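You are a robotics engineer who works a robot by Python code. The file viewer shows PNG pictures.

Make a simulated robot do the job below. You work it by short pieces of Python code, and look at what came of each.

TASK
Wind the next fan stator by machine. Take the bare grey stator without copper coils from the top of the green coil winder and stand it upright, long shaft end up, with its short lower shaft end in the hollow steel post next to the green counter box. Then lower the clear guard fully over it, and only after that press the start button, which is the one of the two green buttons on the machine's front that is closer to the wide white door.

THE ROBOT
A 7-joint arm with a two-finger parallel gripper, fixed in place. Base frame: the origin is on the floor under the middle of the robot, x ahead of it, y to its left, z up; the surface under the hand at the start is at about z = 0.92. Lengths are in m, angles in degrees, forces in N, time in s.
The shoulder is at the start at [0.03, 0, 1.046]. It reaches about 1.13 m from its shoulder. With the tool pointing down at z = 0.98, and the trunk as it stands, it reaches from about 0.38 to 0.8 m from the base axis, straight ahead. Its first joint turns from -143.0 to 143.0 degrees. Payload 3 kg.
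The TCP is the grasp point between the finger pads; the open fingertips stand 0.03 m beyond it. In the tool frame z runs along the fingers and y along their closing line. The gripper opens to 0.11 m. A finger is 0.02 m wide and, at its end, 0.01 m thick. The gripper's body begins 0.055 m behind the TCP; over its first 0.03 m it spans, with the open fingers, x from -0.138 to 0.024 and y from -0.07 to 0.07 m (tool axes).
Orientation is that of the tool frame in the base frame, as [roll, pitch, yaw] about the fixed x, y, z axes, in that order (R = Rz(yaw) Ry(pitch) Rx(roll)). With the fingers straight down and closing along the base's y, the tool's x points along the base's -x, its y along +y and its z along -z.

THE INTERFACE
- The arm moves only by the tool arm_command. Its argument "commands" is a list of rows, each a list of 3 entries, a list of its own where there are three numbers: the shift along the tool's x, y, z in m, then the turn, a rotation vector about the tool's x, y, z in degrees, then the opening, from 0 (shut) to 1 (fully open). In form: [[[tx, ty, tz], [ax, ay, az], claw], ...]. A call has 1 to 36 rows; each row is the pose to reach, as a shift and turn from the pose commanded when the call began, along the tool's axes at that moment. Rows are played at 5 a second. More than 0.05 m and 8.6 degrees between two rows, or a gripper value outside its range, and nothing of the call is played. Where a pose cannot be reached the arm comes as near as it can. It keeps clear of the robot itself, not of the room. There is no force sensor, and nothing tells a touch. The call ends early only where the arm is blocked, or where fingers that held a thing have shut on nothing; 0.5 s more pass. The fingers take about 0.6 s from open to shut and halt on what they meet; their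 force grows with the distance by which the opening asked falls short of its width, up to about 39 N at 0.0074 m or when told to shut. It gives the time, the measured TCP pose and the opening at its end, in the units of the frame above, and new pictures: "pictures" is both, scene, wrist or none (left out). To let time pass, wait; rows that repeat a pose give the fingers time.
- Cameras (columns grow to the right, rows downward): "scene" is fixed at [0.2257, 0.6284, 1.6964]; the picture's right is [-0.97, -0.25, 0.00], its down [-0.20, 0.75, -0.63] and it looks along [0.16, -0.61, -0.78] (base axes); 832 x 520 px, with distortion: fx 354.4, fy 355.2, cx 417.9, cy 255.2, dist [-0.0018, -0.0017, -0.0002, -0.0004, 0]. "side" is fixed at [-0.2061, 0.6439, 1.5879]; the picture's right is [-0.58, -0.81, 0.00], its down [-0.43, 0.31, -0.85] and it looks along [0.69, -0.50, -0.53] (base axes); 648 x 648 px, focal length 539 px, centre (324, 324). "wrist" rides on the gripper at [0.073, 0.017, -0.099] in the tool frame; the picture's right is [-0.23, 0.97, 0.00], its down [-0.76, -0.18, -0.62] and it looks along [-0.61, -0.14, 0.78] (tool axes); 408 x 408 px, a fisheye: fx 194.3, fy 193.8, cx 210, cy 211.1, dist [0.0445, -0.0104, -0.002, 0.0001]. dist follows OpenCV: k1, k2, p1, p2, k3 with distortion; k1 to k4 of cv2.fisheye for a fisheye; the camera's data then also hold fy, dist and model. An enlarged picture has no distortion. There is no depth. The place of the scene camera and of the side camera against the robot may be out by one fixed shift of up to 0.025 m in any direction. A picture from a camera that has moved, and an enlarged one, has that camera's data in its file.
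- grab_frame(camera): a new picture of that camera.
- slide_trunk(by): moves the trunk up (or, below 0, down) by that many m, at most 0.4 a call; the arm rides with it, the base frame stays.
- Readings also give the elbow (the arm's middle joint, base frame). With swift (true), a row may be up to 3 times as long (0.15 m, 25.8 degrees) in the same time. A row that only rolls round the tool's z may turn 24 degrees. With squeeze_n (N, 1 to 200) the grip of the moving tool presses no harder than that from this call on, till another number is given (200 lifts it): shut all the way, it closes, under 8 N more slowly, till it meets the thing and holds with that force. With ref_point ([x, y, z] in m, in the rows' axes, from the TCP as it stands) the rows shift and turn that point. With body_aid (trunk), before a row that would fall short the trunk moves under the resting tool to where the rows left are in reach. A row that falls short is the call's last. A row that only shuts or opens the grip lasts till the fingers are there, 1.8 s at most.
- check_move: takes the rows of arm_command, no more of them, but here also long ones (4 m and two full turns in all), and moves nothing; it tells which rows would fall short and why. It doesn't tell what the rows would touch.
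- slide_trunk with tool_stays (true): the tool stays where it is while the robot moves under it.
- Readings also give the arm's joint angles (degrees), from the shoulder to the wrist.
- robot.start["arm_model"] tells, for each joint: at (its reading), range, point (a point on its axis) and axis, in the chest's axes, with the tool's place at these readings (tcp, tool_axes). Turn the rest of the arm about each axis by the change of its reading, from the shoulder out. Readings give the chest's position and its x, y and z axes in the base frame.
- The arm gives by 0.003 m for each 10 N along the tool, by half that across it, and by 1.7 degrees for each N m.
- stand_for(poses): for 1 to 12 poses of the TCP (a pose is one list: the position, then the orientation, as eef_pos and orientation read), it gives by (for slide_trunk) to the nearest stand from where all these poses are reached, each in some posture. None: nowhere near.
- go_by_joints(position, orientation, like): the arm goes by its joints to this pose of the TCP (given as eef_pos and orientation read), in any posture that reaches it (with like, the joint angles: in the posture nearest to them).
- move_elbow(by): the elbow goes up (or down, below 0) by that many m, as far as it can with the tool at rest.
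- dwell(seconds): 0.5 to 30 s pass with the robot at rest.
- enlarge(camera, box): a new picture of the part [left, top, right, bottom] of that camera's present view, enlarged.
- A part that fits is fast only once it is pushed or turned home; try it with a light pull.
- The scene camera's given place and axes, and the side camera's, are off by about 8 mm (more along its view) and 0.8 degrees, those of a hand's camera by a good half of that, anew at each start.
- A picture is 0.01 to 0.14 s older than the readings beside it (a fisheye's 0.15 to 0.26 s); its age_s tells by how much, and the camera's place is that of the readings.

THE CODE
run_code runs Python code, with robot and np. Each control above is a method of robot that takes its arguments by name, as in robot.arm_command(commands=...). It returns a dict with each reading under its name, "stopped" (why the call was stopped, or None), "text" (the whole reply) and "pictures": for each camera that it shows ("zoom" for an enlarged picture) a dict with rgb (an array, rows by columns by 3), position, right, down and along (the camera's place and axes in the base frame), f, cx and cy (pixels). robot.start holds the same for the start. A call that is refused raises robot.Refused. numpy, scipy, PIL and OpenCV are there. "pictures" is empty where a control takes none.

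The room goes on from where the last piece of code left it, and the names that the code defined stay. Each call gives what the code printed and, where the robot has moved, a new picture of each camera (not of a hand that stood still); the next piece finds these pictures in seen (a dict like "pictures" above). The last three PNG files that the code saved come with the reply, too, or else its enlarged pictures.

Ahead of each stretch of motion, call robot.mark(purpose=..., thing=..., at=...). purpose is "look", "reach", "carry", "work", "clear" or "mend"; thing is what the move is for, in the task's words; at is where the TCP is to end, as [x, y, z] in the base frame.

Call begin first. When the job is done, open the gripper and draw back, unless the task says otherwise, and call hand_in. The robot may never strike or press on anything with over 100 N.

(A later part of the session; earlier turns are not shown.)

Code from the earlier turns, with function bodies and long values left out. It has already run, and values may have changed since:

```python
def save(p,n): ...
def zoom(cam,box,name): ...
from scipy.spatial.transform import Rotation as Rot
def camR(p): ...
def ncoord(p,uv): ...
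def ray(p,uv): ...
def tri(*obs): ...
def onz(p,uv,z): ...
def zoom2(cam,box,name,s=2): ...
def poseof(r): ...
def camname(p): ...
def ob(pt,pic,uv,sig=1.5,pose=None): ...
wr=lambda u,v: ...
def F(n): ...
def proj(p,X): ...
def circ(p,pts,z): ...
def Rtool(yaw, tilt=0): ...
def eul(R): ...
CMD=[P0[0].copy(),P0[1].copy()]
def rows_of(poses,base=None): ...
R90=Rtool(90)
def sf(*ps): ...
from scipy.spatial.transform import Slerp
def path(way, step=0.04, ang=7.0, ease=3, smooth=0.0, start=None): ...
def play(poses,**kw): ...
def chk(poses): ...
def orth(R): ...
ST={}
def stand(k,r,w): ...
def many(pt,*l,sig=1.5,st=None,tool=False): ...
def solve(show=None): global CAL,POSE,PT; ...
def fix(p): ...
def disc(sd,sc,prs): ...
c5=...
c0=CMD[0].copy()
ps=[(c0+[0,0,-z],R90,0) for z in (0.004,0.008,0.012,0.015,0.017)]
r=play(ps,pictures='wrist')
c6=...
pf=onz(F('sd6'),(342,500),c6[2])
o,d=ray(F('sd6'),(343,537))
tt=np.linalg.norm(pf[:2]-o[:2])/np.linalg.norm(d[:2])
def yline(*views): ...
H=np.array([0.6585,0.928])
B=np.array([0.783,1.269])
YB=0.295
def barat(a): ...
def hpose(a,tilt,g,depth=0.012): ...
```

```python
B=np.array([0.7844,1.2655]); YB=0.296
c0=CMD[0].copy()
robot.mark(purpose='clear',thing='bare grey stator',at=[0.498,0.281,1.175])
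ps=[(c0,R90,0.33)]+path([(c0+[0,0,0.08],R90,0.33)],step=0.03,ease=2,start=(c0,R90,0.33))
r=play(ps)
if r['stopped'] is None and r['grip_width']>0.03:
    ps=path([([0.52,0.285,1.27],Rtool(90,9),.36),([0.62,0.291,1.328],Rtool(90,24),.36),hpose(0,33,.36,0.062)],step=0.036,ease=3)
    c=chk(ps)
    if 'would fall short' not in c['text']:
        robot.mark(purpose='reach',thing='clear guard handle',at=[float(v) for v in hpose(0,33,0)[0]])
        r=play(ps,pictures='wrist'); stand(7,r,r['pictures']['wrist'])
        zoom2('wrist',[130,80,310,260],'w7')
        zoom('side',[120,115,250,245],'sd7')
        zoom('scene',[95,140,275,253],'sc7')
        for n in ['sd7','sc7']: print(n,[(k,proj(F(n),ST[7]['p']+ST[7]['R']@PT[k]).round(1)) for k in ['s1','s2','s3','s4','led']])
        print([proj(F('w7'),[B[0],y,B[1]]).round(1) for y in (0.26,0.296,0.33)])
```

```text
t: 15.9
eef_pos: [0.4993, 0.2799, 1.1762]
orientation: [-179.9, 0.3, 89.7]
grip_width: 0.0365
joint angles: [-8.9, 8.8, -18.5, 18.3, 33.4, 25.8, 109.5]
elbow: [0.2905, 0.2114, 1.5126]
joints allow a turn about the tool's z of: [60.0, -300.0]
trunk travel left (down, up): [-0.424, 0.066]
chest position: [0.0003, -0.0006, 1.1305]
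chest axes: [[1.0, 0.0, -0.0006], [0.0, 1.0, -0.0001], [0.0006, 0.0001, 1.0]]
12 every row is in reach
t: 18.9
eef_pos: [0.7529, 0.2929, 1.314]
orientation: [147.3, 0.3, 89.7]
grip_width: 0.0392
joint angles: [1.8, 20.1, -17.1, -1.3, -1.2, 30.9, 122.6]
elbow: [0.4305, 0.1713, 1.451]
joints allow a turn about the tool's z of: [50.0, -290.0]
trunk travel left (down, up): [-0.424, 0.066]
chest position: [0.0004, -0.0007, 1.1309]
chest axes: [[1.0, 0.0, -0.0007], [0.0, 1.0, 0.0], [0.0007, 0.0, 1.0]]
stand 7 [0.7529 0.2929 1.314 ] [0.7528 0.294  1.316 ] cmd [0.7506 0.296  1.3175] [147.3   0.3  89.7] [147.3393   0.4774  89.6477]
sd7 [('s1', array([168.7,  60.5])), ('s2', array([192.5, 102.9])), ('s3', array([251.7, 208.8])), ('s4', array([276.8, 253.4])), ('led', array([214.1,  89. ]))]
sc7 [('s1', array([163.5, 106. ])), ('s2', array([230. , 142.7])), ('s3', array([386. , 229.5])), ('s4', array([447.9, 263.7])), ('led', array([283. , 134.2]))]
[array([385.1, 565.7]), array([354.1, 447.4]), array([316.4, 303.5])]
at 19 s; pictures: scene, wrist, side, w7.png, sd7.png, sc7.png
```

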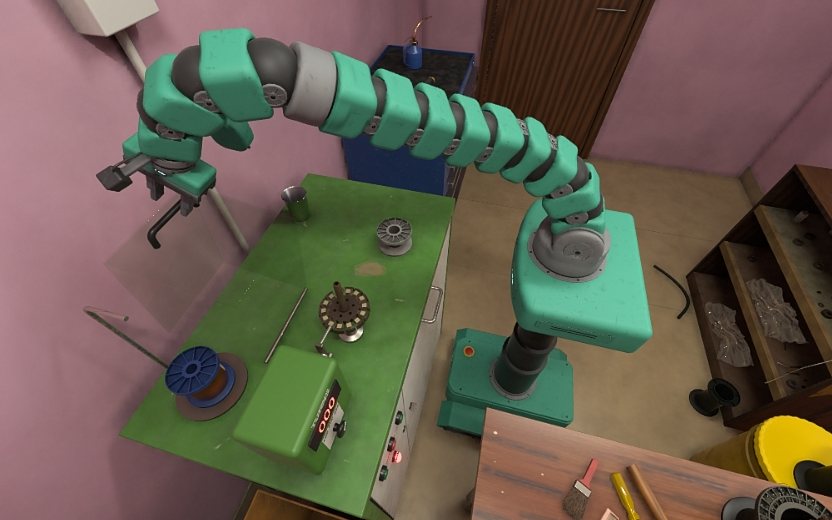

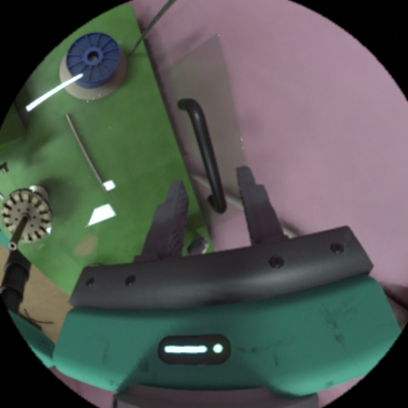

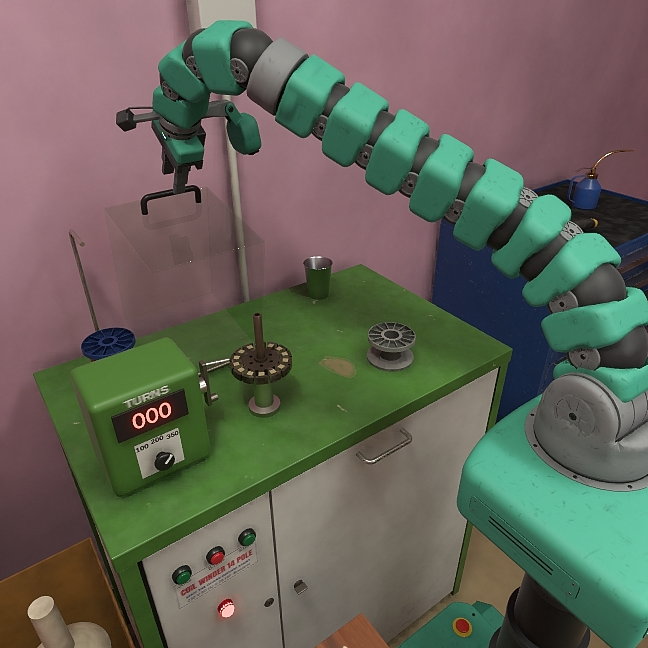

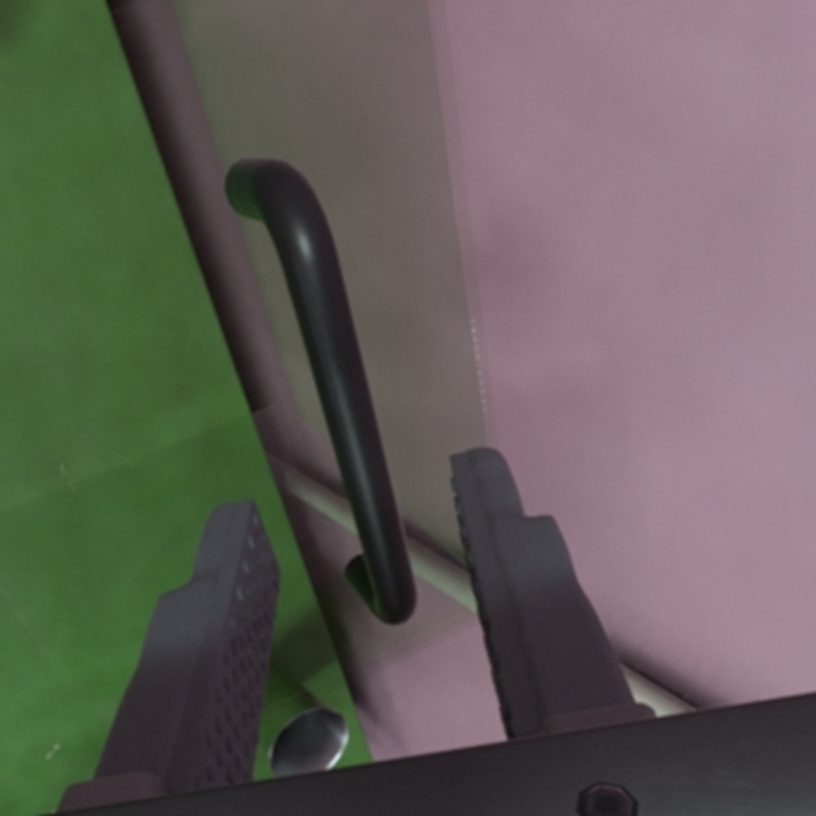

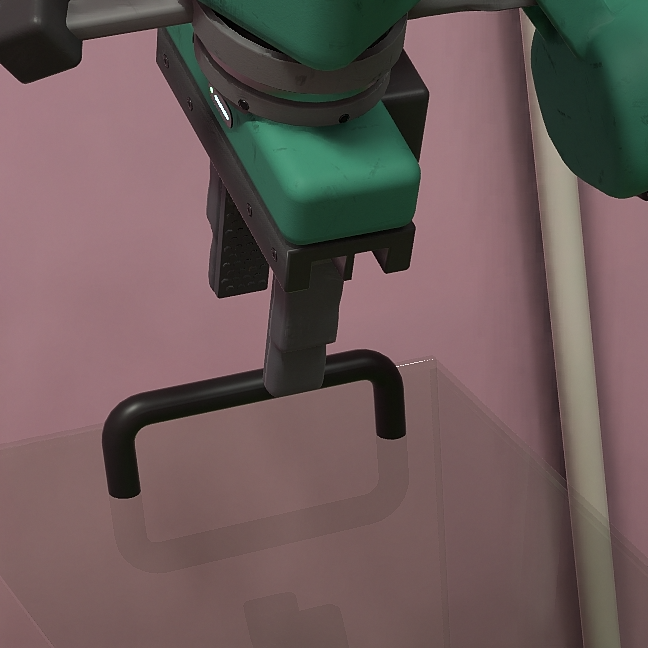

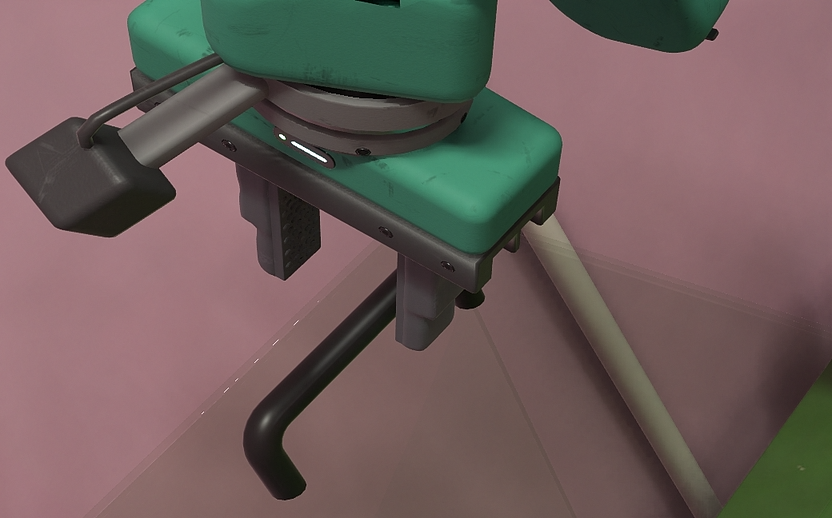

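```python
for k,a,b in [('s1',(166,61),None),('s2',(190,104),(229.5,146)),('s3',(249.5,210.5),(385.5,232.5)),('s4',(275,255),(448,267)),('led',(212,90),(282.5,137))]:
    many(k,('sd7',a),st=7,tool=True,sig=1.2)
    if b: many(k,('sc7',b),st=7,tool=True,sig=1.2)
many('hf1',('hd_sd',(269.5,291)),('hd_sc',(324,371)),st=7,sig=1.5); many('hf1',('w7',(246,188)),st=7,sig=4)
many('hf2',('hd_sd',(558,228)),('hd_sc',(528.5,158)),st=7,sig=1.5)
solve(['post','hf1','hf2','hingeL','hingeR','gC','start'])
Bn,e=yline((F('hd_sd'),[(300,197.5),(520,153)]),(F('hd_sc'),[(320,272),(470,126)]),(F('w7'),[(361,447),(320,303)])); print(Bn,e)
if np.linalg.norm(Bn-B)<0.006:
    B=Bn; H=(PT['hingeL']+PT['hingeR'])[[0,2]]/2
    CMD[0]=POSE[7][0].copy(); CMD[1]=POSE[7][1].copy()
    tgt=hpose(0,33,.30,0.013)
    robot.mark(purpose='reach',thing='clear guard handle',at=[float(v) for v in tgt[0]])
    ps=path([tgt],step=0.018,ease=2)
    ps+=[(tgt[0],tgt[1],0.0)]
    c=chk(ps)
    if 'would fall short' not in c['text']:
        r=play(ps,squeeze_n=22,pictures='wrist'); stand(8,r,r['pictures']['wrist'])
        zoom2('wrist',[130,80,310,260],'w8')
        zoom('scene',[95,140,275,253],'sc8')
        zoom('side',[205,305,313,413],'sd8')
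```

```text
cost 13.45246833660756 table z 0.9188880100192061
scene [-0.0081 -0.0104 -0.0088] [ 0.2691 -0.2881  0.1651]
side [ 0.0032 -0.0104 -0.0077] [-0.4511 -0.3731  0.1935]
wrist [-0.0008 -0.0008 -0.    ] [ 0.2708 -0.1814  0.4161]
pose 0 [0.4077 0.0297 1.3893] [-179.9588    0.0643 -179.9965]
pose 1 [ 0.659  -0.0644  1.1096] [-179.9402   -0.1407   90.1912]
pose 2 [ 0.661  -0.0658  1.02  ] [-179.9015    0.3561   89.7395]
pose 3 [0.5005 0.2777 1.1434] [-179.7795    0.5025   89.6407]
pose 4 [0.5019 0.2813 1.1256] [-179.9209    0.3443   89.6601]
pose 5 [0.4999 0.2815 1.1122] [-179.829     0.3467   89.7472]
pose 6 [0.4985 0.281  1.0968] [-179.9505    0.3365   89.6748]
pose 7 [0.7527 0.294  1.3148] [147.3019   0.3993  89.6712]
post [0.4994 0.2804 1.0189] [0.0008 0.0008 0.001 ]
hf1 [0.7902 0.3507 1.2334] [0.0015 0.0011 0.0013]
hf2 [0.791  0.2404 1.233 ] [0.0022 0.0014 0.0015]
hingeL [0.6588 0.4064 0.9289] [0.0017 0.0014 0.0024]
hingeR [0.6585 0.1954 0.9276] [0.0015 0.0011 0.0018]
gC [0.6076 0.4107 1.1999] [0.0037 0.0019 0.003 ]
start [0.3362 0.4136 0.8074] [0.0017 0.0015 0.0032]
[]
[0.7851 1.2654] [ 0.0001 -0.      0.0003 -0.0005  0.0005 -0.0004]
5 every row is in reach
t: 21.9
eef_pos: [0.778, 0.2962, 1.277]
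orientation: [146.9, -0.1, 90.3]
grip_width: 0.0119
joint angles: [1.3, 21.4, -16.7, -1.1, -3.2, 29.2, 122.2]
elbow: [0.4493, 0.1674, 1.4244]
joints allow a turn about the tool's z of: [50.0, -290.0]
trunk travel left (down, up): [-0.424, 0.066]
chest position: [0.0006, -0.0006, 1.1308]
chest axes: [[1.0, 0.0, -0.0009], [0.0, 1.0, -0.0001], [0.0009, 0.0001, 1.0]]
stand 8 [0.778  0.2962 1.277 ] [0.7781 0.296  1.2768] cmd [0.7781 0.296  1.2763] [146.9  -0.1  90.3] [146.8911  -0.1648  90.3891]
at 22 s; pictures: scene, wrist, side, w8.png, sc8.png, sd8.png
```

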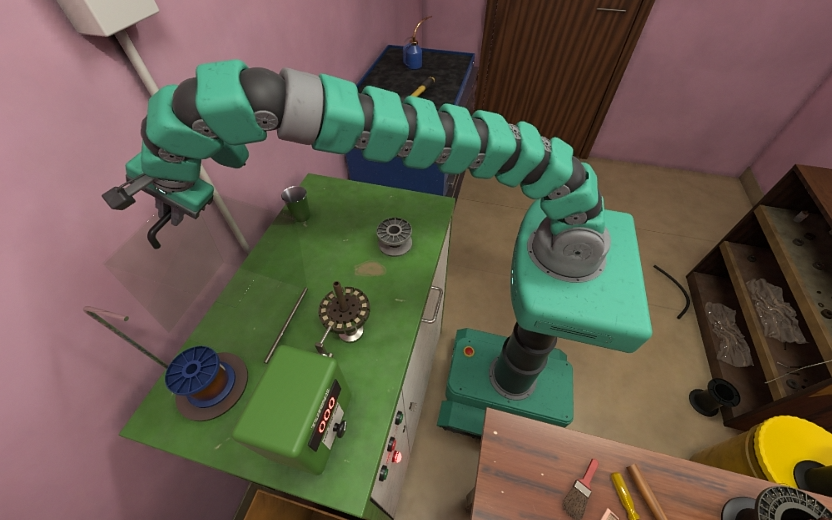

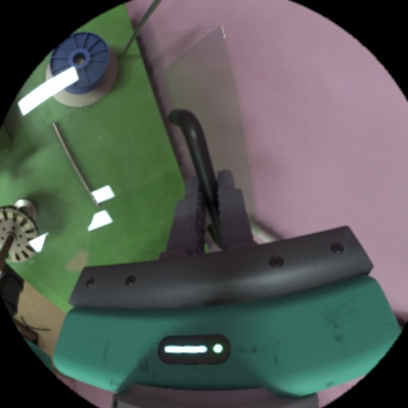

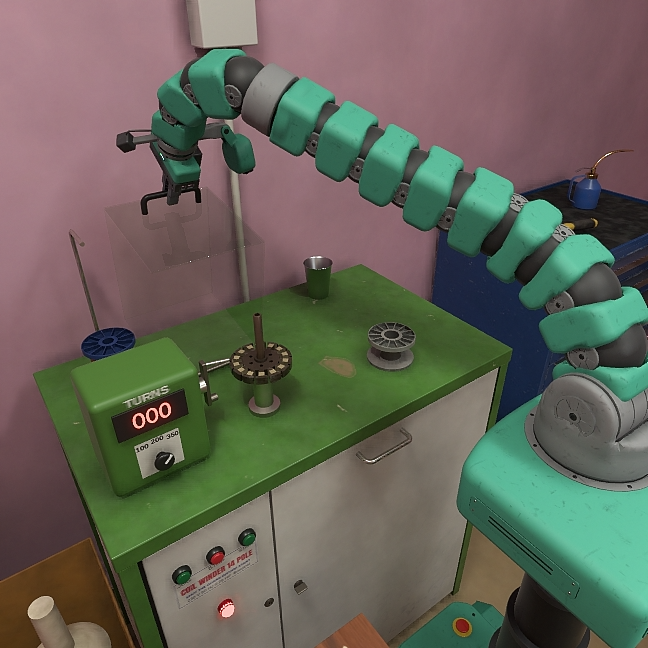

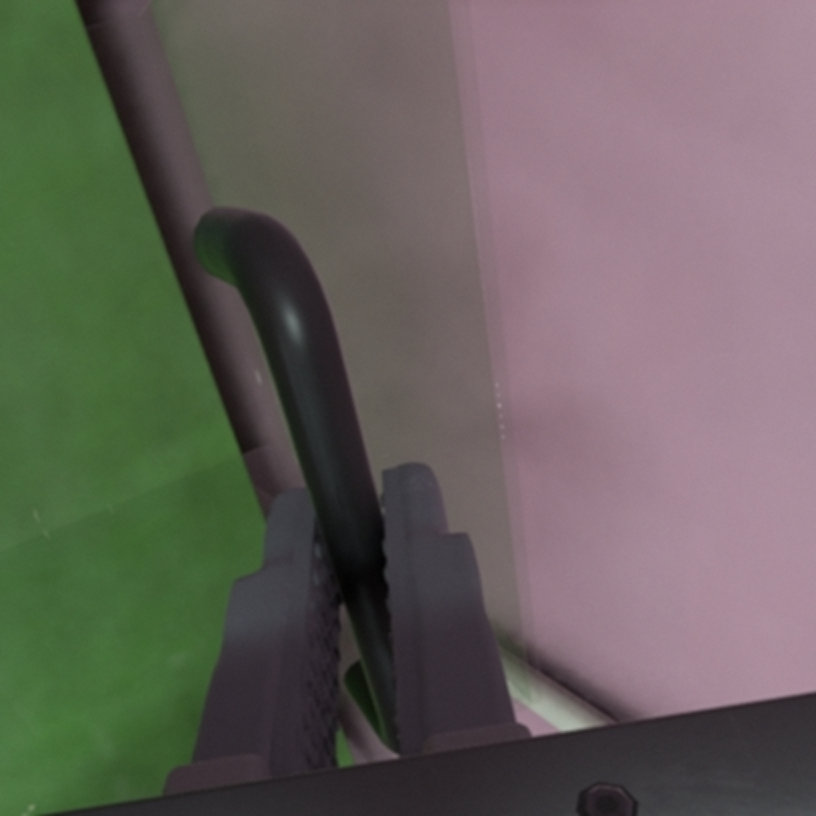

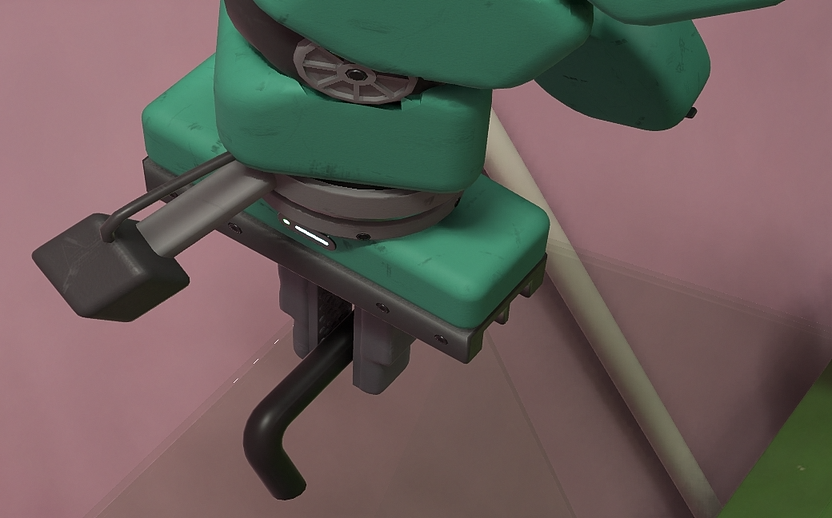

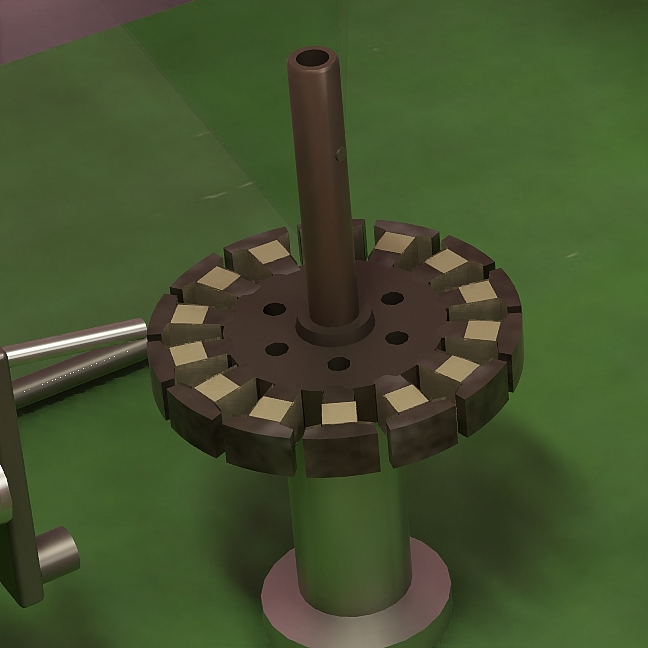

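```python
def tl(a): return 33+(37-33)*a/80
n=22; v=np.array([min(1,(i+.7)/4,(n-i-.3)/3) for i in range(n)]); A=np.cumsum(v)/v.sum()*73
ps=[hpose(a,tl(a),0,0.013) for a in A]
c=chk(ps)
if 'would fall short' not in c['text']:
    robot.mark(purpose='work',thing='clear guard',at=[float(v) for v in hpose(80,37,0,0.013)[0]])
    r=play(ps,pictures='wrist'); stand(9,r,r['pictures']['wrist'])
    zoom2('wrist',[130,80,310,260],'w9')
    zoom('scene',[240,230,480,380],'sc9')
    zoom('side',[170,250,400,480],'sd9')
```

```text
22 every row is in reach
t: 26.7
eef_pos: [0.3648, 0.296, 1.1588]
orientation: [143.2, -0.3, 89.9]
grip_width: 0.0119
joint angles: [-55.1, 1.9, -26.3, 34.1, 47.6, 8.2, 118.2]
elbow: [0.0274, 0.2517, 1.4803]
joints allow a turn about the tool's z of: [70.0, -360.0]
trunk travel left (down, up): [-0.424, 0.066]
chest position: [0.0005, 0.0002, 1.1282]
chest axes: [[1.0, 0.0, 0.0], [0.0, 1.0, -0.0001], [0.0, 0.0001, 1.0]]
stand 9 [0.3648 0.296  1.1588] [0.3642 0.2967 1.1568] cmd [0.3655 0.296  1.1582] [143.2  -0.3  89.9] [143.1502  -0.3268  89.9727]
at 27 s; pictures: scene, wrist, side, w9.png, sc9.png, sd9.png
```

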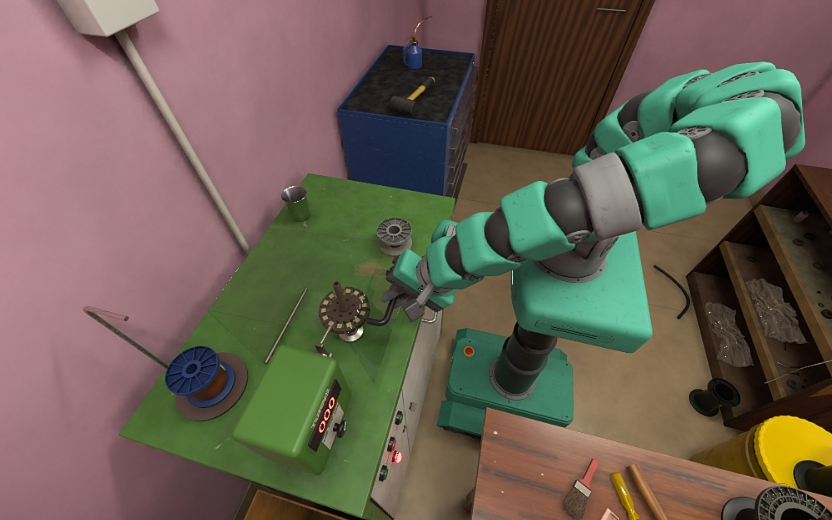

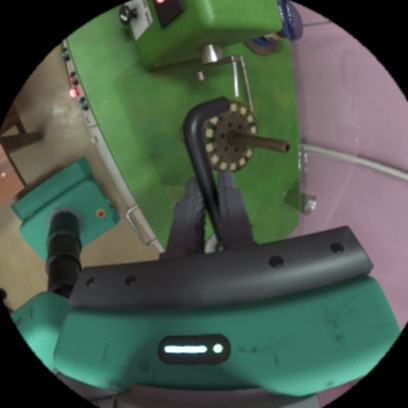

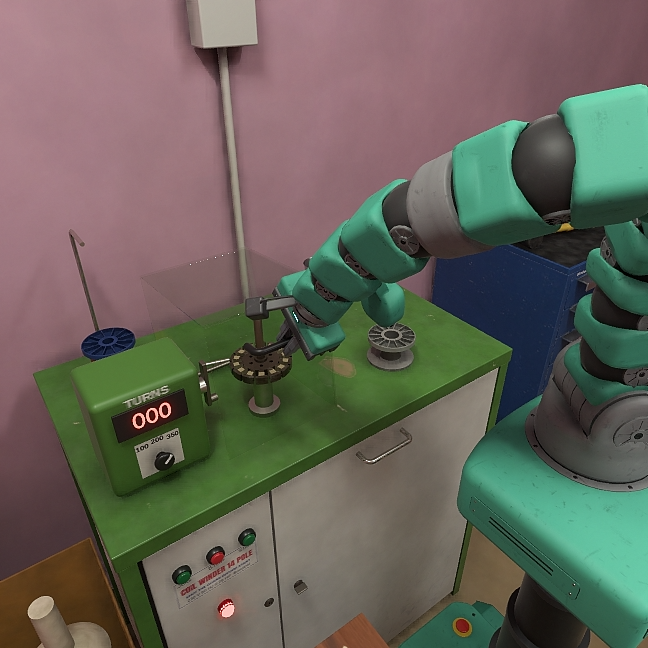

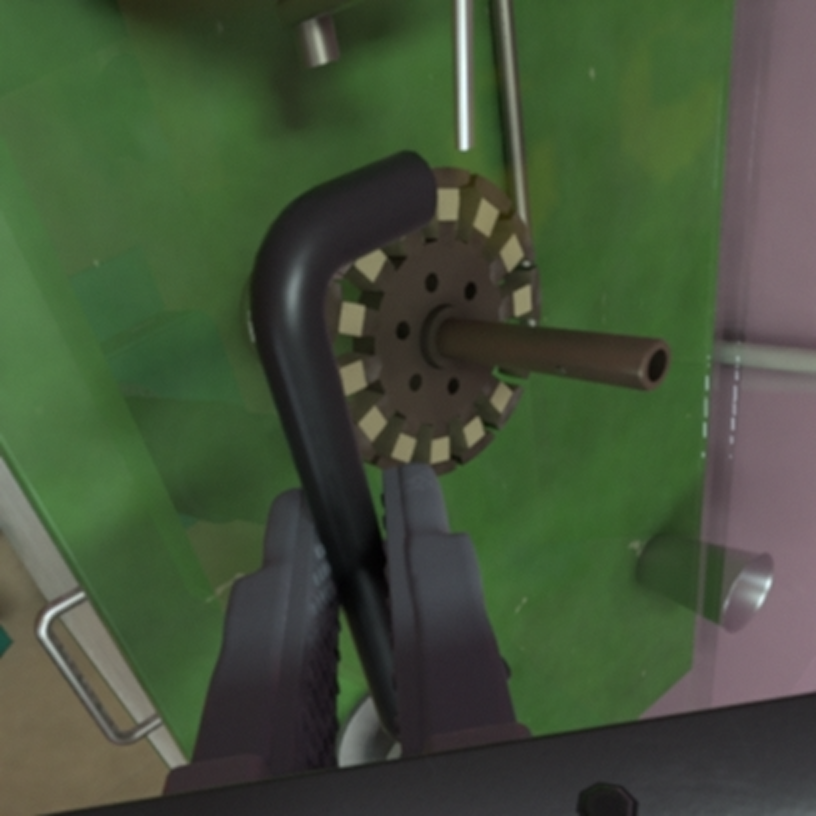

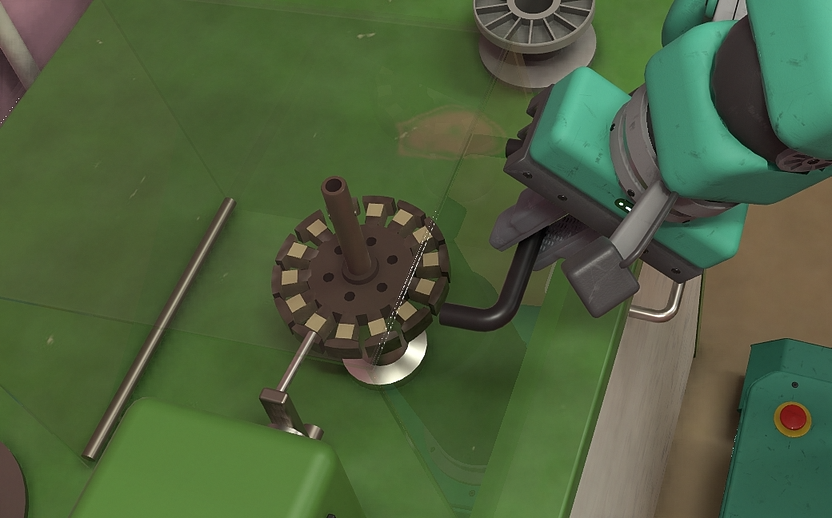

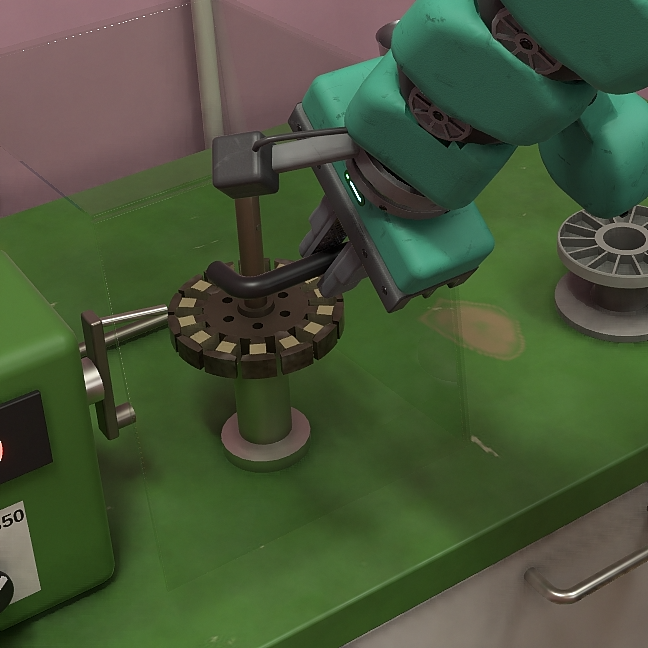

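```python
print('front lower corner',tri((F('sd9'),(470,441)),(F('w9'),(207,600))))
ps=[hpose(a,tl(a),0,0.013) for a in (74.5,76.5,78.2,79.4,80.2,80.6)]
c=chk(ps)
if 'would fall short' not in c['text']:
    r=play(ps,pictures='wrist'); stand(10,r,r['pictures']['wrist'])
    zoom2('wrist',[130,80,310,260],'w10')
    zoom('side',[140,490,320,648],'btn10')
    zoom('side',[170,250,400,480],'sd10')
```

```text
front lower corner (array([0.3869, 0.1905, 0.9556]), array([0.0022, 0.0022]))
6 every row is in reach
t: 28.1
eef_pos: [0.3401, 0.294, 1.1208]
orientation: [142.6, -0.6, 90.0]
grip_width: 0.0119
joint angles: [-63.1, 3.2, -25.3, 36.0, 50.6, 5.7, 120.9]
elbow: [0.0163, 0.2588, 1.4636]
joints allow a turn about the tool's z of: [70.0, -360.0]
trunk travel left (down, up): [-0.424, 0.066]
chest position: [0.0008, -0.0003, 1.1283]
chest axes: [[1.0, 0.0, -0.0003], [0.0, 1.0, 0.0004], [0.0003, -0.0004, 1.0]]
stand 10 [0.3401 0.294  1.1208] [0.3408 0.2956 1.1204] cmd [0.3389 0.296  1.1185] [142.6  -0.6  90. ] [142.5551  -0.4628  90.0042]
at 28 s; pictures: scene, wrist, side, w10.png, btn10.png, sd10.png
```

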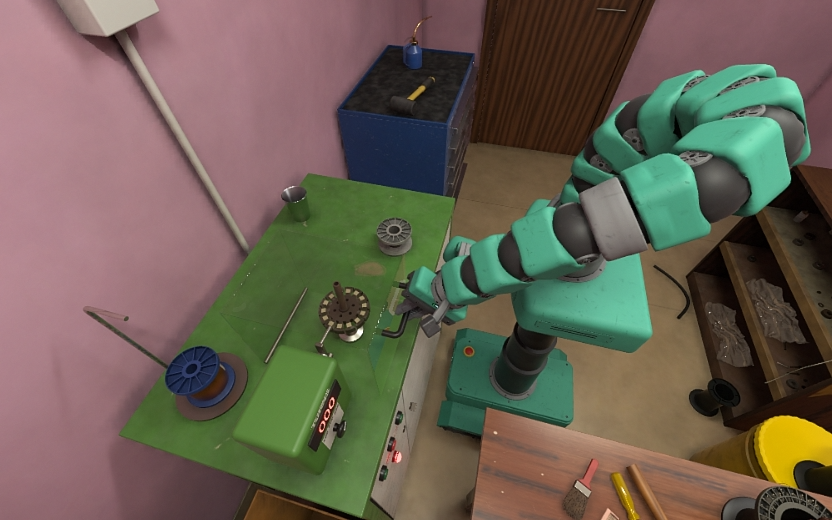

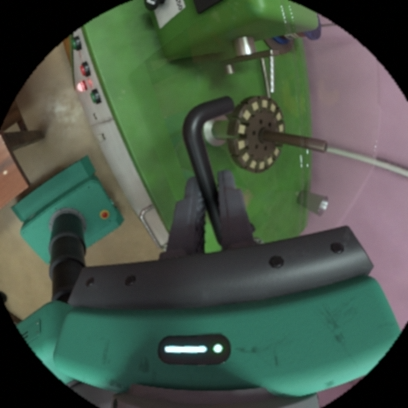

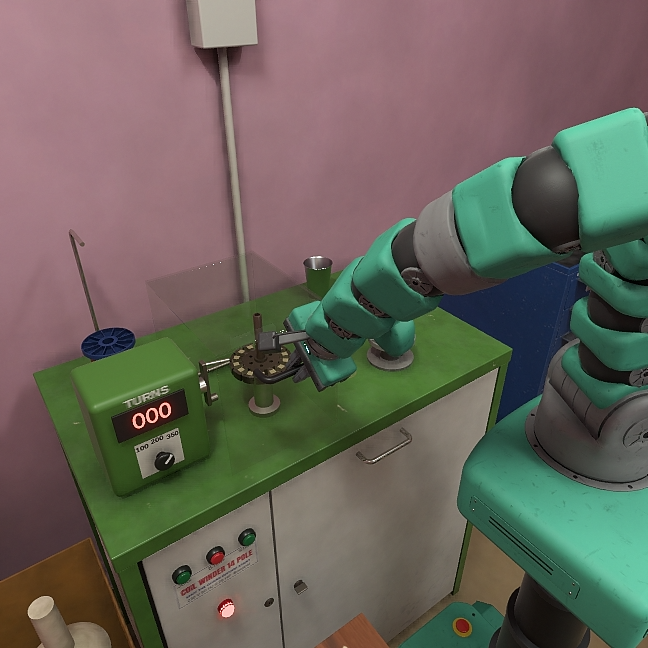

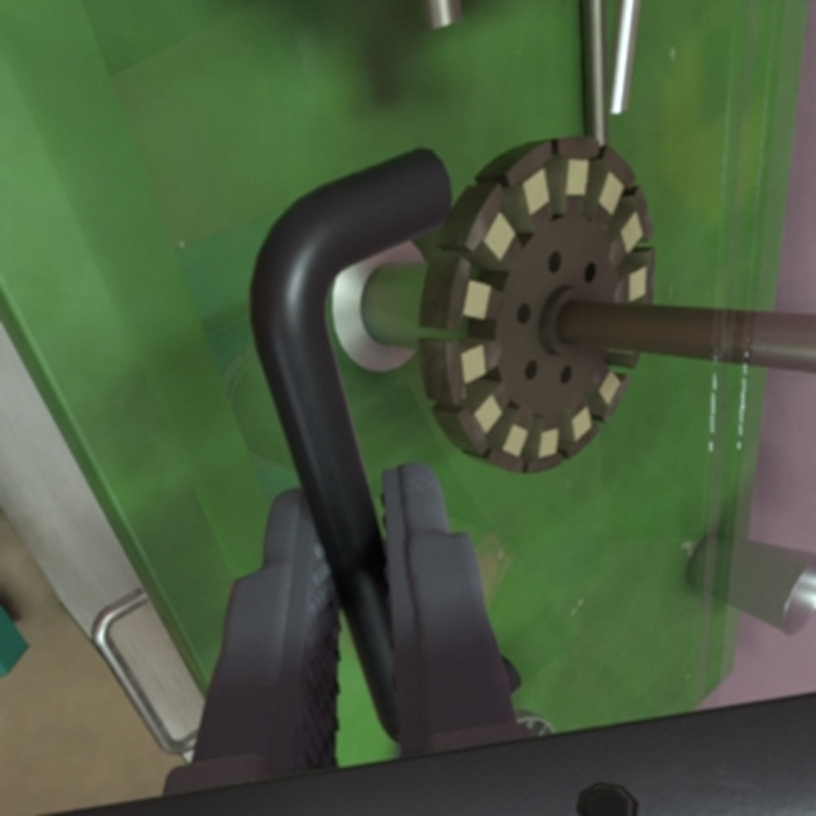

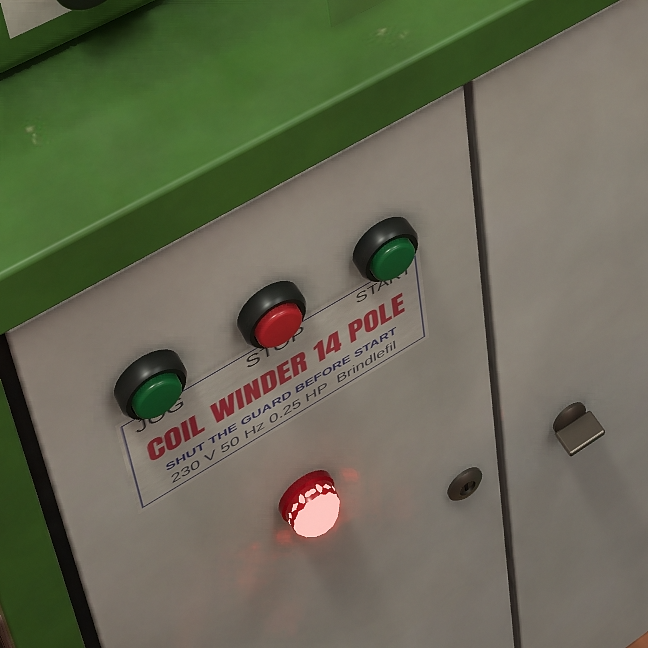

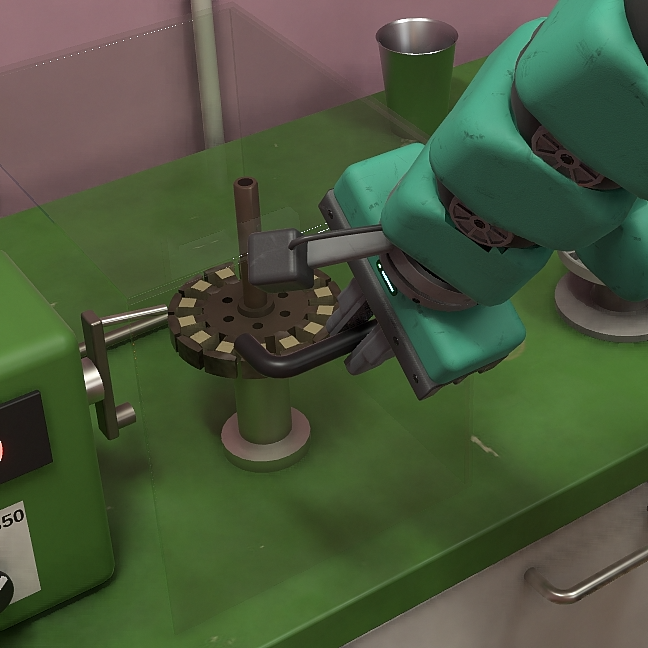

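```python
def ony(p,uv,y):
    o,d=ray(p,uv); return o+d*(y-o[1])/d[1]
print('lower corners',ony(F('sd10'),(469,482),0.194),ony(F('sd10'),(176,633),0.411),'before',ony(F('sd9'),(470,441),0.194))
print('top rear',ony(F('sd10'),(232,3),0.194),'top front',ony(F('sd10'),(126,301),0.411))
BT=PT['start'].copy()
def Rb(t,yaw=0): return Rot.from_euler('z',yaw,degrees=True).as_matrix()@Rtool(90,t)
def bpose(gap,t,yaw=0,dz=0):
    R=Rb(t,yaw); e=R@np.array([0,0.009,0.029]); return (BT+[-gap,0,dz]-e,R,0.0)
for t,yaw in [(37,0),(40,0),(45,0),(50,0),(55,0),(45,-15)]:
    seq=[hpose(80.2,36,.25,0.05),([0.29,0.33,1.13],Rb(33),.2),([0.275,0.39,1.03],Rb(33),0.1),([0.275,0.41,0.92],Rb((33+t)/2,yaw/2),0),bpose(0.03,t,yaw),bpose(-0.007,t,yaw)]
    print(t,yaw,robot.check_move(commands=rows_of(seq))['text'])
```

```text
lower corners [0.3857 0.194  0.9212] [0.3777 0.411  0.9272] before [0.385  0.194  0.9567]
top rear [0.6643 0.194  1.1598] top front [0.3829 0.411  1.1599]
37 0 would fall short: row 5, 6 (row 5: joint 3, 7 at its end (1 is at the shoulder); short by 0.037 m and 1.0 degrees; another posture of the arm reaches the last pose; with body_aid the robot looks for a place from which the rows are in reach)
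40 0 would fall short: row 5, 6 (row 5: joint 3, 7 at its end (1 is at the shoulder); short by 0.056 m and 3.0 degrees; another posture of the arm reaches the last pose; with body_aid the robot looks for a place from which the rows are in reach)
45 0 would fall short: row 5, 6 (row 5: joint 3, 7 at its end (1 is at the shoulder); short by 0.082 m and 5.0 degrees; another posture of the arm reaches the last pose; with body_aid the robot looks for a place from which the rows are in reach)
50 0 would fall short: row 5, 6 (row 5: joint 3, 7 at its end (1 is at the shoulder); short by 0.102 m and 9.0 degrees; another posture of the arm reaches the last pose; with body_aid the robot looks for a place from which the rows are in reach)
55 0 would fall short: row 4, 5, 6 (row 4: joint 3, 7 at its end (1 is at the shoulder); short by 0.014 m and 2.0 degrees; another posture of the arm reaches the last pose; with body_aid the robot looks for a place from which the rows are in reach)
45 -15 would fall short: row 4, 5, 6 (row 4: joint 3, 7 at its end (1 is at the shoulder); short by 0.013 m and 1.0 degrees; another posture of the arm reaches the last pose; with body_aid the robot looks for a place from which the rows are in reach)
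at 28 s; pictures: scene, wrist, side
```

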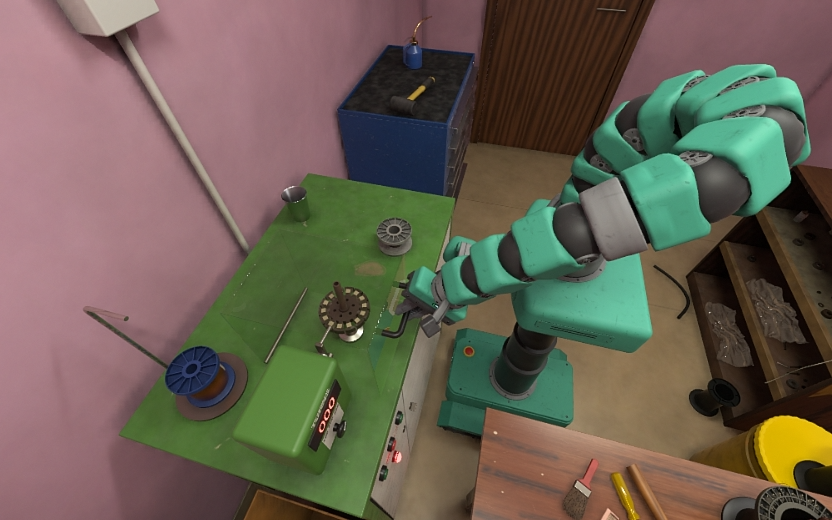

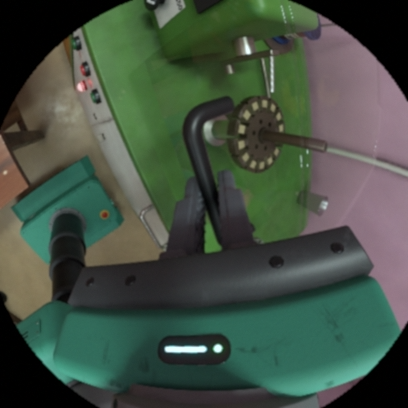

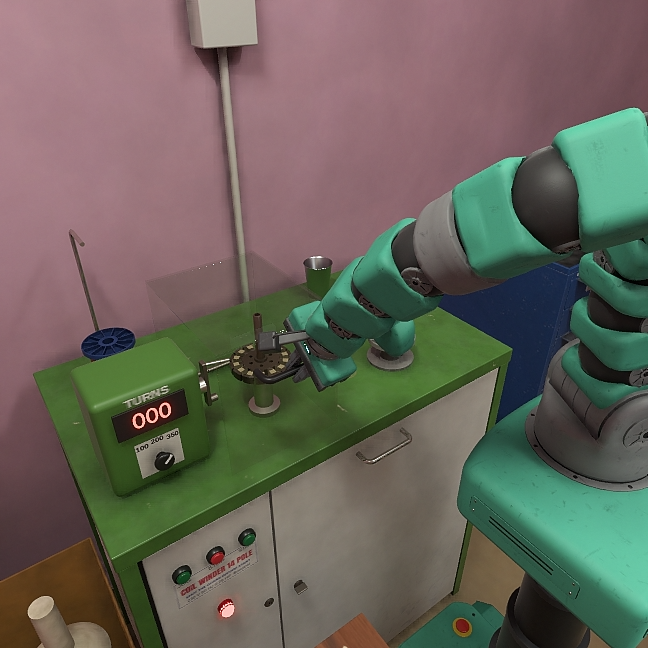

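```python
import itertools
def boxpts(x,y,z,n=6): return np.array(list(itertools.product(np.linspace(*x,n),np.linspace(*y,n),np.linspace(*z,n))))
HULL=np.vstack([boxpts((-0.024,0.024),(-0.06,0.06),(-0.11,-0.055)),boxpts((-0.141,-0.075),(-0.05,0.05),(-0.14,-0.055)),boxpts((0.055,0.11),(-0.01,0.045),(-0.135,-0.085)),boxpts((-0.045,0.045),(-0.045,0.045),(-0.25,-0.07))])
def FING(g): w=g*0.055; return np.vstack([boxpts((-.01,.01),(s*w,s*(w+.01)),(0.005,0.03),3) for s in(1,-1)]+[boxpts((-.011,.011),(s*w,s*(w+.016)),(-.055,0.005),3) for s in(1,-1)])
OBST={'top':([0.347,-0.26,0.885],[0.88,0.62,0.92]),'panel':([0.353,-0.26,0],[0.88,0.62,0.89]),'guard':([0.38,0.19,0.92],[0.66,0.412,1.162]),'handle':([0.340,0.234,1.103],[0.382,0.357,1.117]),'box':([0.40,0.41,0.92],[0.58,0.58,1.11]),'wood':([-0.8,0.324,0],[0.145,1.0,0.78]),'stop':([0.335,0.456,0.79],[0.36,0.55,0.823]),'lamp':([0.33,0.455,0.70],[0.36,0.49,0.74]),'dh':([0.31,0.05,0.8],[0.36,0.22,0.86])}
def clear(pose,fing=True):
    P=np.vstack([HULL,FING(pose[2])]) if fing else HULL
    X=np.array(pose[0])+P@pose[1].T; out={}
    for k,(lo,hi) in OBST.items():
        q=np.maximum(np.array(lo)-X,X-np.array(hi)); out[k]=(np.linalg.norm(np.maximum(q,0),axis=1)+np.minimum(q.max(1),0)).min()
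    k=min(out,key=out.get); return k,round(float(out[k]),3)
def Rb(t,yaw=0,roll=0): return Rot.from_euler('z',yaw,degrees=True).as_matrix()@Rtool(90+roll,t)
def bpose(gap,t,yaw=0,roll=0,dz=0):
    R=Rb(t,yaw,roll); T=boxpts((-.009,.009),(-.009,.009),(.029,.029),7)@R.T
    w=np.exp((T[:,0]-T[:,0].max())/0.002); e=(T*w[:,None]).sum(0)/w.sum(); e[0]=T[:,0].max()
    return (BT+[-gap,0,dz]-e,R,0.0)
for t,yaw,roll in [(35,0,15),(35,15,0),(40,0,20),(40,0,30),(40,20,0),(40,20,-10),(45,0,30),(45,0,45),(45,15,15),(45,30,0),(50,0,35),(50,0,50),(50,20,20),(55,0,45),(60,0,60),(60,0,90)]:
    seq=[hpose(80.2,36,.25,0.05),([0.29,0.33,1.13],Rb(33),.2),([0.275,0.39,1.03],Rb(34,yaw/3,roll/3),0.1),([0.275,0.41,0.92],Rb((34+t)/2,yaw*.7,roll*.7),0),bpose(0.03,t,yaw,roll),bpose(-0.007,t,yaw,roll)]
    print(t,yaw,roll,clear(seq[-1]),robot.check_move(commands=rows_of(seq))['text'][:150])
```

```text
35 0 15 ('top', -0.003) would fall short: row 5, 6 (row 5: joint 3, 7 at its end (1 is at the shoulder); short by 0.011 m and 1.0 degrees; another posture of the arm reaches 
35 15 0 ('top', -0.016) every row is in reach
40 0 20 ('top', 0.002) would fall short: row 5, 6 (row 5: joint 3, 7 at its end (1 is at the shoulder); short by 0.042 m and 3.0 degrees; another posture of the arm reaches 
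40 0 30 ('top', 0.002) would fall short: row 5, 6 (row 5: joint 3, 7 at its end (1 is at the shoulder); short by 0.033 m and 3.0 degrees; another posture of the arm reaches 
40 20 0 ('top', -0.014) every row is in reach
40 20 -10 ('top', 0.0) every row is in reach
45 0 30 ('panel', 0.008) would fall short: row 5, 6 (row 5: joint 3, 7 at its end (1 is at the shoulder); short by 0.061 m and 6.0 degrees; another posture of the arm reaches 
45 0 45 ('panel', 0.008) would fall short: row 5, 6 (row 5: joint 3, 7 at its end (1 is at the shoulder); short by 0.047 m and 7.0 degrees; another posture of the arm reaches 
45 15 15 ('top', -0.008) every row is in reach
45 30 0 ('top', -0.012) every row is in reach
50 0 35 ('panel', 0.008) would fall short: row 5, 6 (row 5: joint 3, 7 at its end (1 is at the shoulder); short by 0.078 m and 11.0 degrees; another posture of the arm reaches
50 0 50 ('panel', 0.008) would fall short: row 5, 6 (row 5: joint 3, 7 at its end (1 is at the shoulder); short by 0.065 m and 11.0 degrees; another posture of the arm reaches
50 20 20 ('top', -0.008) every row is in reach
55 0 45 ('panel', 0.008) would fall short: row 5, 6 (row 5: joint 3, 7 at its end (1 is at the shoulder); short by 0.088 m and 14.0 degrees; another posture of the arm reaches
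60 0 60 ('panel', 0.008) would fall short: row 5, 6 (row 5: joint 3, 7 at its end (1 is at the shoulder); short by 0.091 m and 19.0 degrees; another posture of the arm reaches
60 0 90 ('wood', 0.006) every row is in reach
at 28 s; pictures: scene, wrist, side
```

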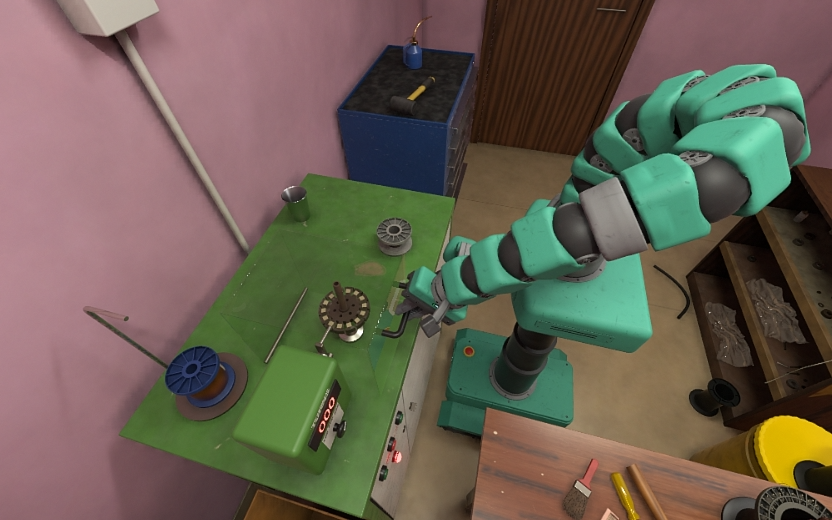

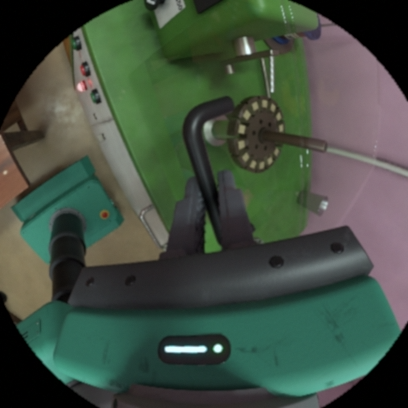

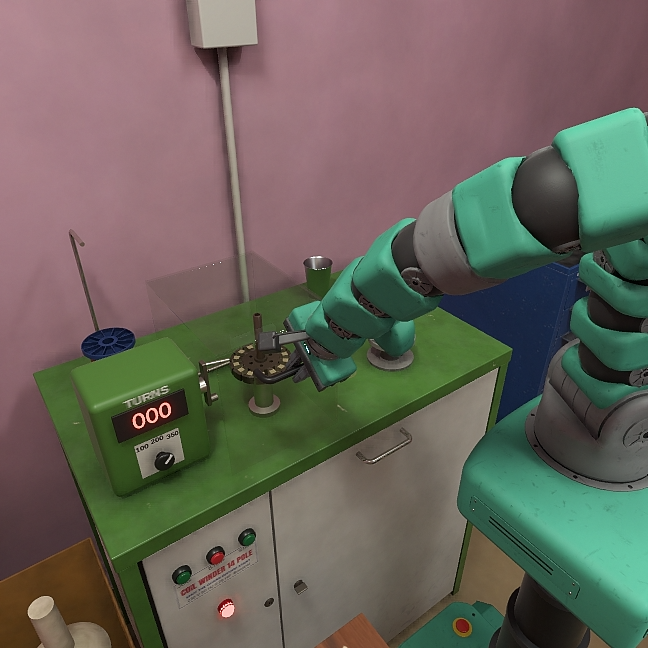

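```python
def mid(Ra,Rb_,f): return Slerp([0,1],Rot.from_matrix([Ra,Rb_]))(f).as_matrix()
for t,yaw,roll in itertools.product((42,48,54),(10,20,30),(-10,-25,-40)):
    e=bpose(-0.007,t,yaw,roll); cl=clear(e,False)
    if cl[1]<0.012: continue
    R0=Rb(35)
    seq=[hpose(80.2,36,.25,0.05),([0.285,0.33,1.13],R0,.2),([0.27,0.385,1.03],mid(R0,e[1],.4),0.1),([0.27,0.40,0.92],mid(R0,e[1],.8),0),bpose(0.03,t,yaw,roll),e]
    print(t,yaw,roll,cl,clear(seq[-2],False),robot.check_move(commands=rows_of(seq))['text'][:130])
```

```text
42 10 -10 ('top', 0.02) ('dh', 0.053) every row is in reach
42 10 -25 ('top', 0.019) ('wood', 0.05) every row is in reach
42 10 -40 ('top', 0.02) ('wood', 0.018) every row is in reach
42 20 -25 ('top', 0.017) ('dh', 0.04) every row is in reach
42 20 -40 ('top', 0.015) ('wood', 0.04) every row is in reach
48 10 -10 ('top', 0.03) ('dh', 0.054) every row is in reach
48 10 -25 ('top', 0.029) ('wood', 0.041) every row is in reach
48 10 -40 ('top', 0.03) ('wood', 0.011) every row is in reach
48 20 -25 ('top', 0.025) ('dh', 0.042) every row is in reach
48 20 -40 ('top', 0.025) ('wood', 0.032) every row is in reach
48 30 -40 ('dh', 0.017) ('dh', 0.036) would fall short: row 4 (row 4: joint 4 at its end (1 is at the shoulder); short by 0.057 m and 6.0 degrees; another posture of th
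54 10 -10 ('top', 0.039) ('wood', 0.048) would fall short: row 4, 5 (row 4: joint 3, 7 at its end (1 is at the shoulder); short by 0.02 m and 2.0 degrees; another posture 
54 10 -25 ('top', 0.039) ('wood', 0.03) would fall short: row 4 (row 4: joint 3, 7 at its end (1 is at the shoulder); short by 0.013 m and 1.0 degrees; another posture of
54 10 -40 ('wood', 0.019) ('wood', 0.004) every row is in reach
54 20 -10 ('panel', 0.017) ('dh', 0.043) every row is in reach
54 20 -25 ('dh', 0.027) ('dh', 0.044) every row is in reach
54 20 -40 ('top', 0.034) ('wood', 0.023) every row is in reach
54 30 -40 ('dh', 0.018) ('dh', 0.037) would fall short: row 4, 5, 6 (row 4: joint 4 at its end (1 is at the shoulder); short by 0.095 m and 12.0 degrees; another postur
at 28 s; pictures: scene, wrist, side
```

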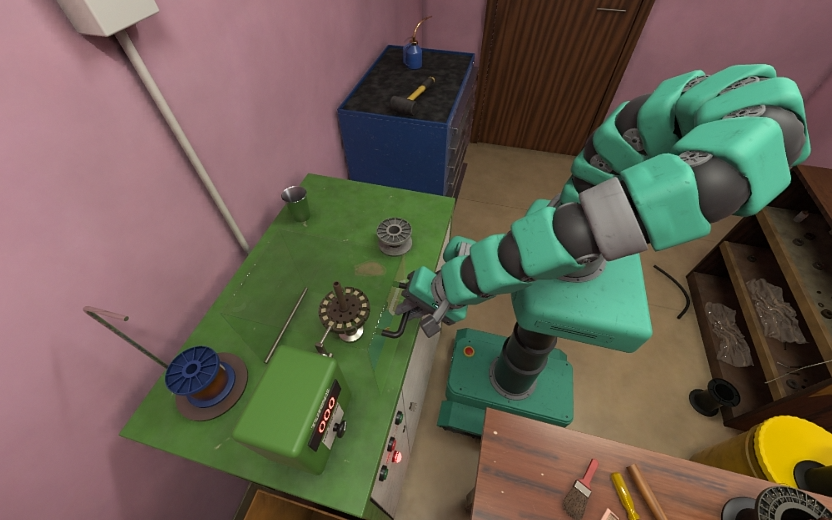

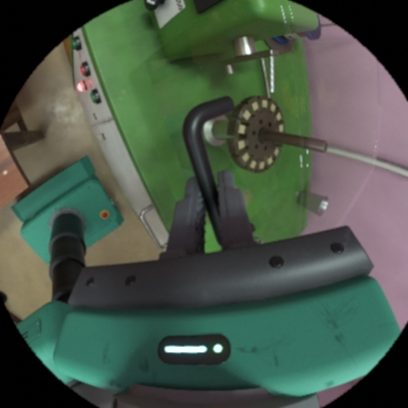

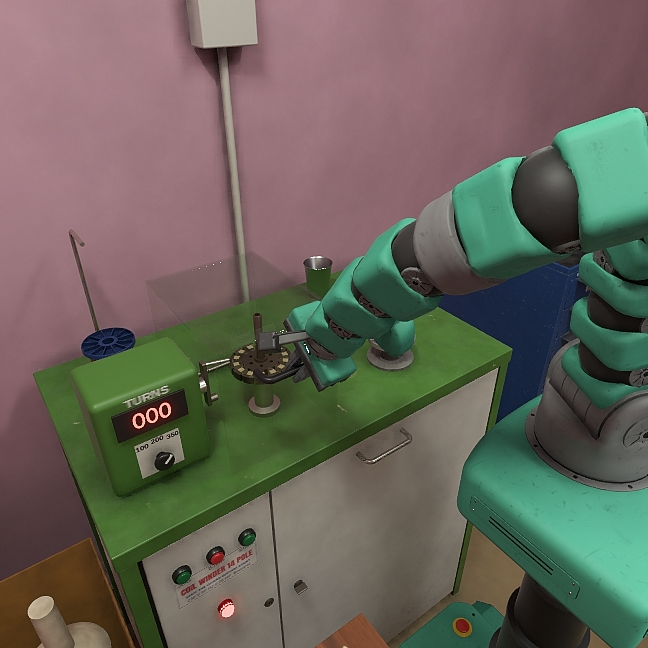

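```python
BA=(46,12,-20)
Rh=CMD[1].copy(); ph=CMD[0].copy()
rel=[(ph+[0.0005,0,0.001],Rh,0.24)]
back=(ph+[0.0005,0,0.001]-0.038*Rh[:,2],Rh,0.24)
rel+=path([back],step=0.02,ease=2,start=rel[0])
e=bpose(0.02,*BA)
app=path([([0.283,0.335,1.125],mid(Rh,e[1],0.03),.1),([0.270,0.385,1.03],mid(Rh,e[1],.35),0),([0.272,0.402,0.91],mid(Rh,e[1],.8),0),e],step=0.036,ease=3,start=back)
for p in rel+app: print(p[0],round(p[2],2),clear(p))
chk(rel+app+[bpose(0.01,*BA),bpose(0,*BA),bpose(-0.008,*BA)])
```

```text
[0.3394 0.296  1.1195] 0.24 ('handle', -0.006)
[0.3342 0.296  1.1264] 0.24 ('handle', -0.007)
[0.3217 0.296  1.143 ] 0.24 ('handle', 0.01)
[0.3165 0.296  1.1499] 0.24 ('handle', 0.016)
[0.3102 0.3024 1.1473] 0.22 ('handle', 0.014)
[0.2957 0.3172 1.1393] 0.17 ('handle', 0.015)
[0.2821 0.3375 1.1224] 0.1 ('handle', 0.028)
[0.2755 0.3576 1.0949] 0.06 ('handle', 0.042)
[0.2713 0.375  1.0605] 0.03 ('handle', 0.061)
[0.27   0.386  1.0256] 0.0 ('handle', 0.06)
[0.2702 0.3924 0.9906] 0.0 ('handle', 0.07)
[0.2708 0.3972 0.9542] 0.0 ('top', 0.052)
[0.2718 0.4011 0.9179] 0.0 ('top', 0.047)
[0.2748 0.4049 0.8824] 0.0 ('top', 0.046)
[0.2816 0.4079 0.8506] 0.0 ('panel', 0.043)
[0.2868 0.4095 0.8306] 0.0 ('panel', 0.038)
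[0.289  0.4101 0.8224] 0.0 ('panel', 0.035)
20 every row is in reach
at 28 s; pictures: scene, wrist, side
```

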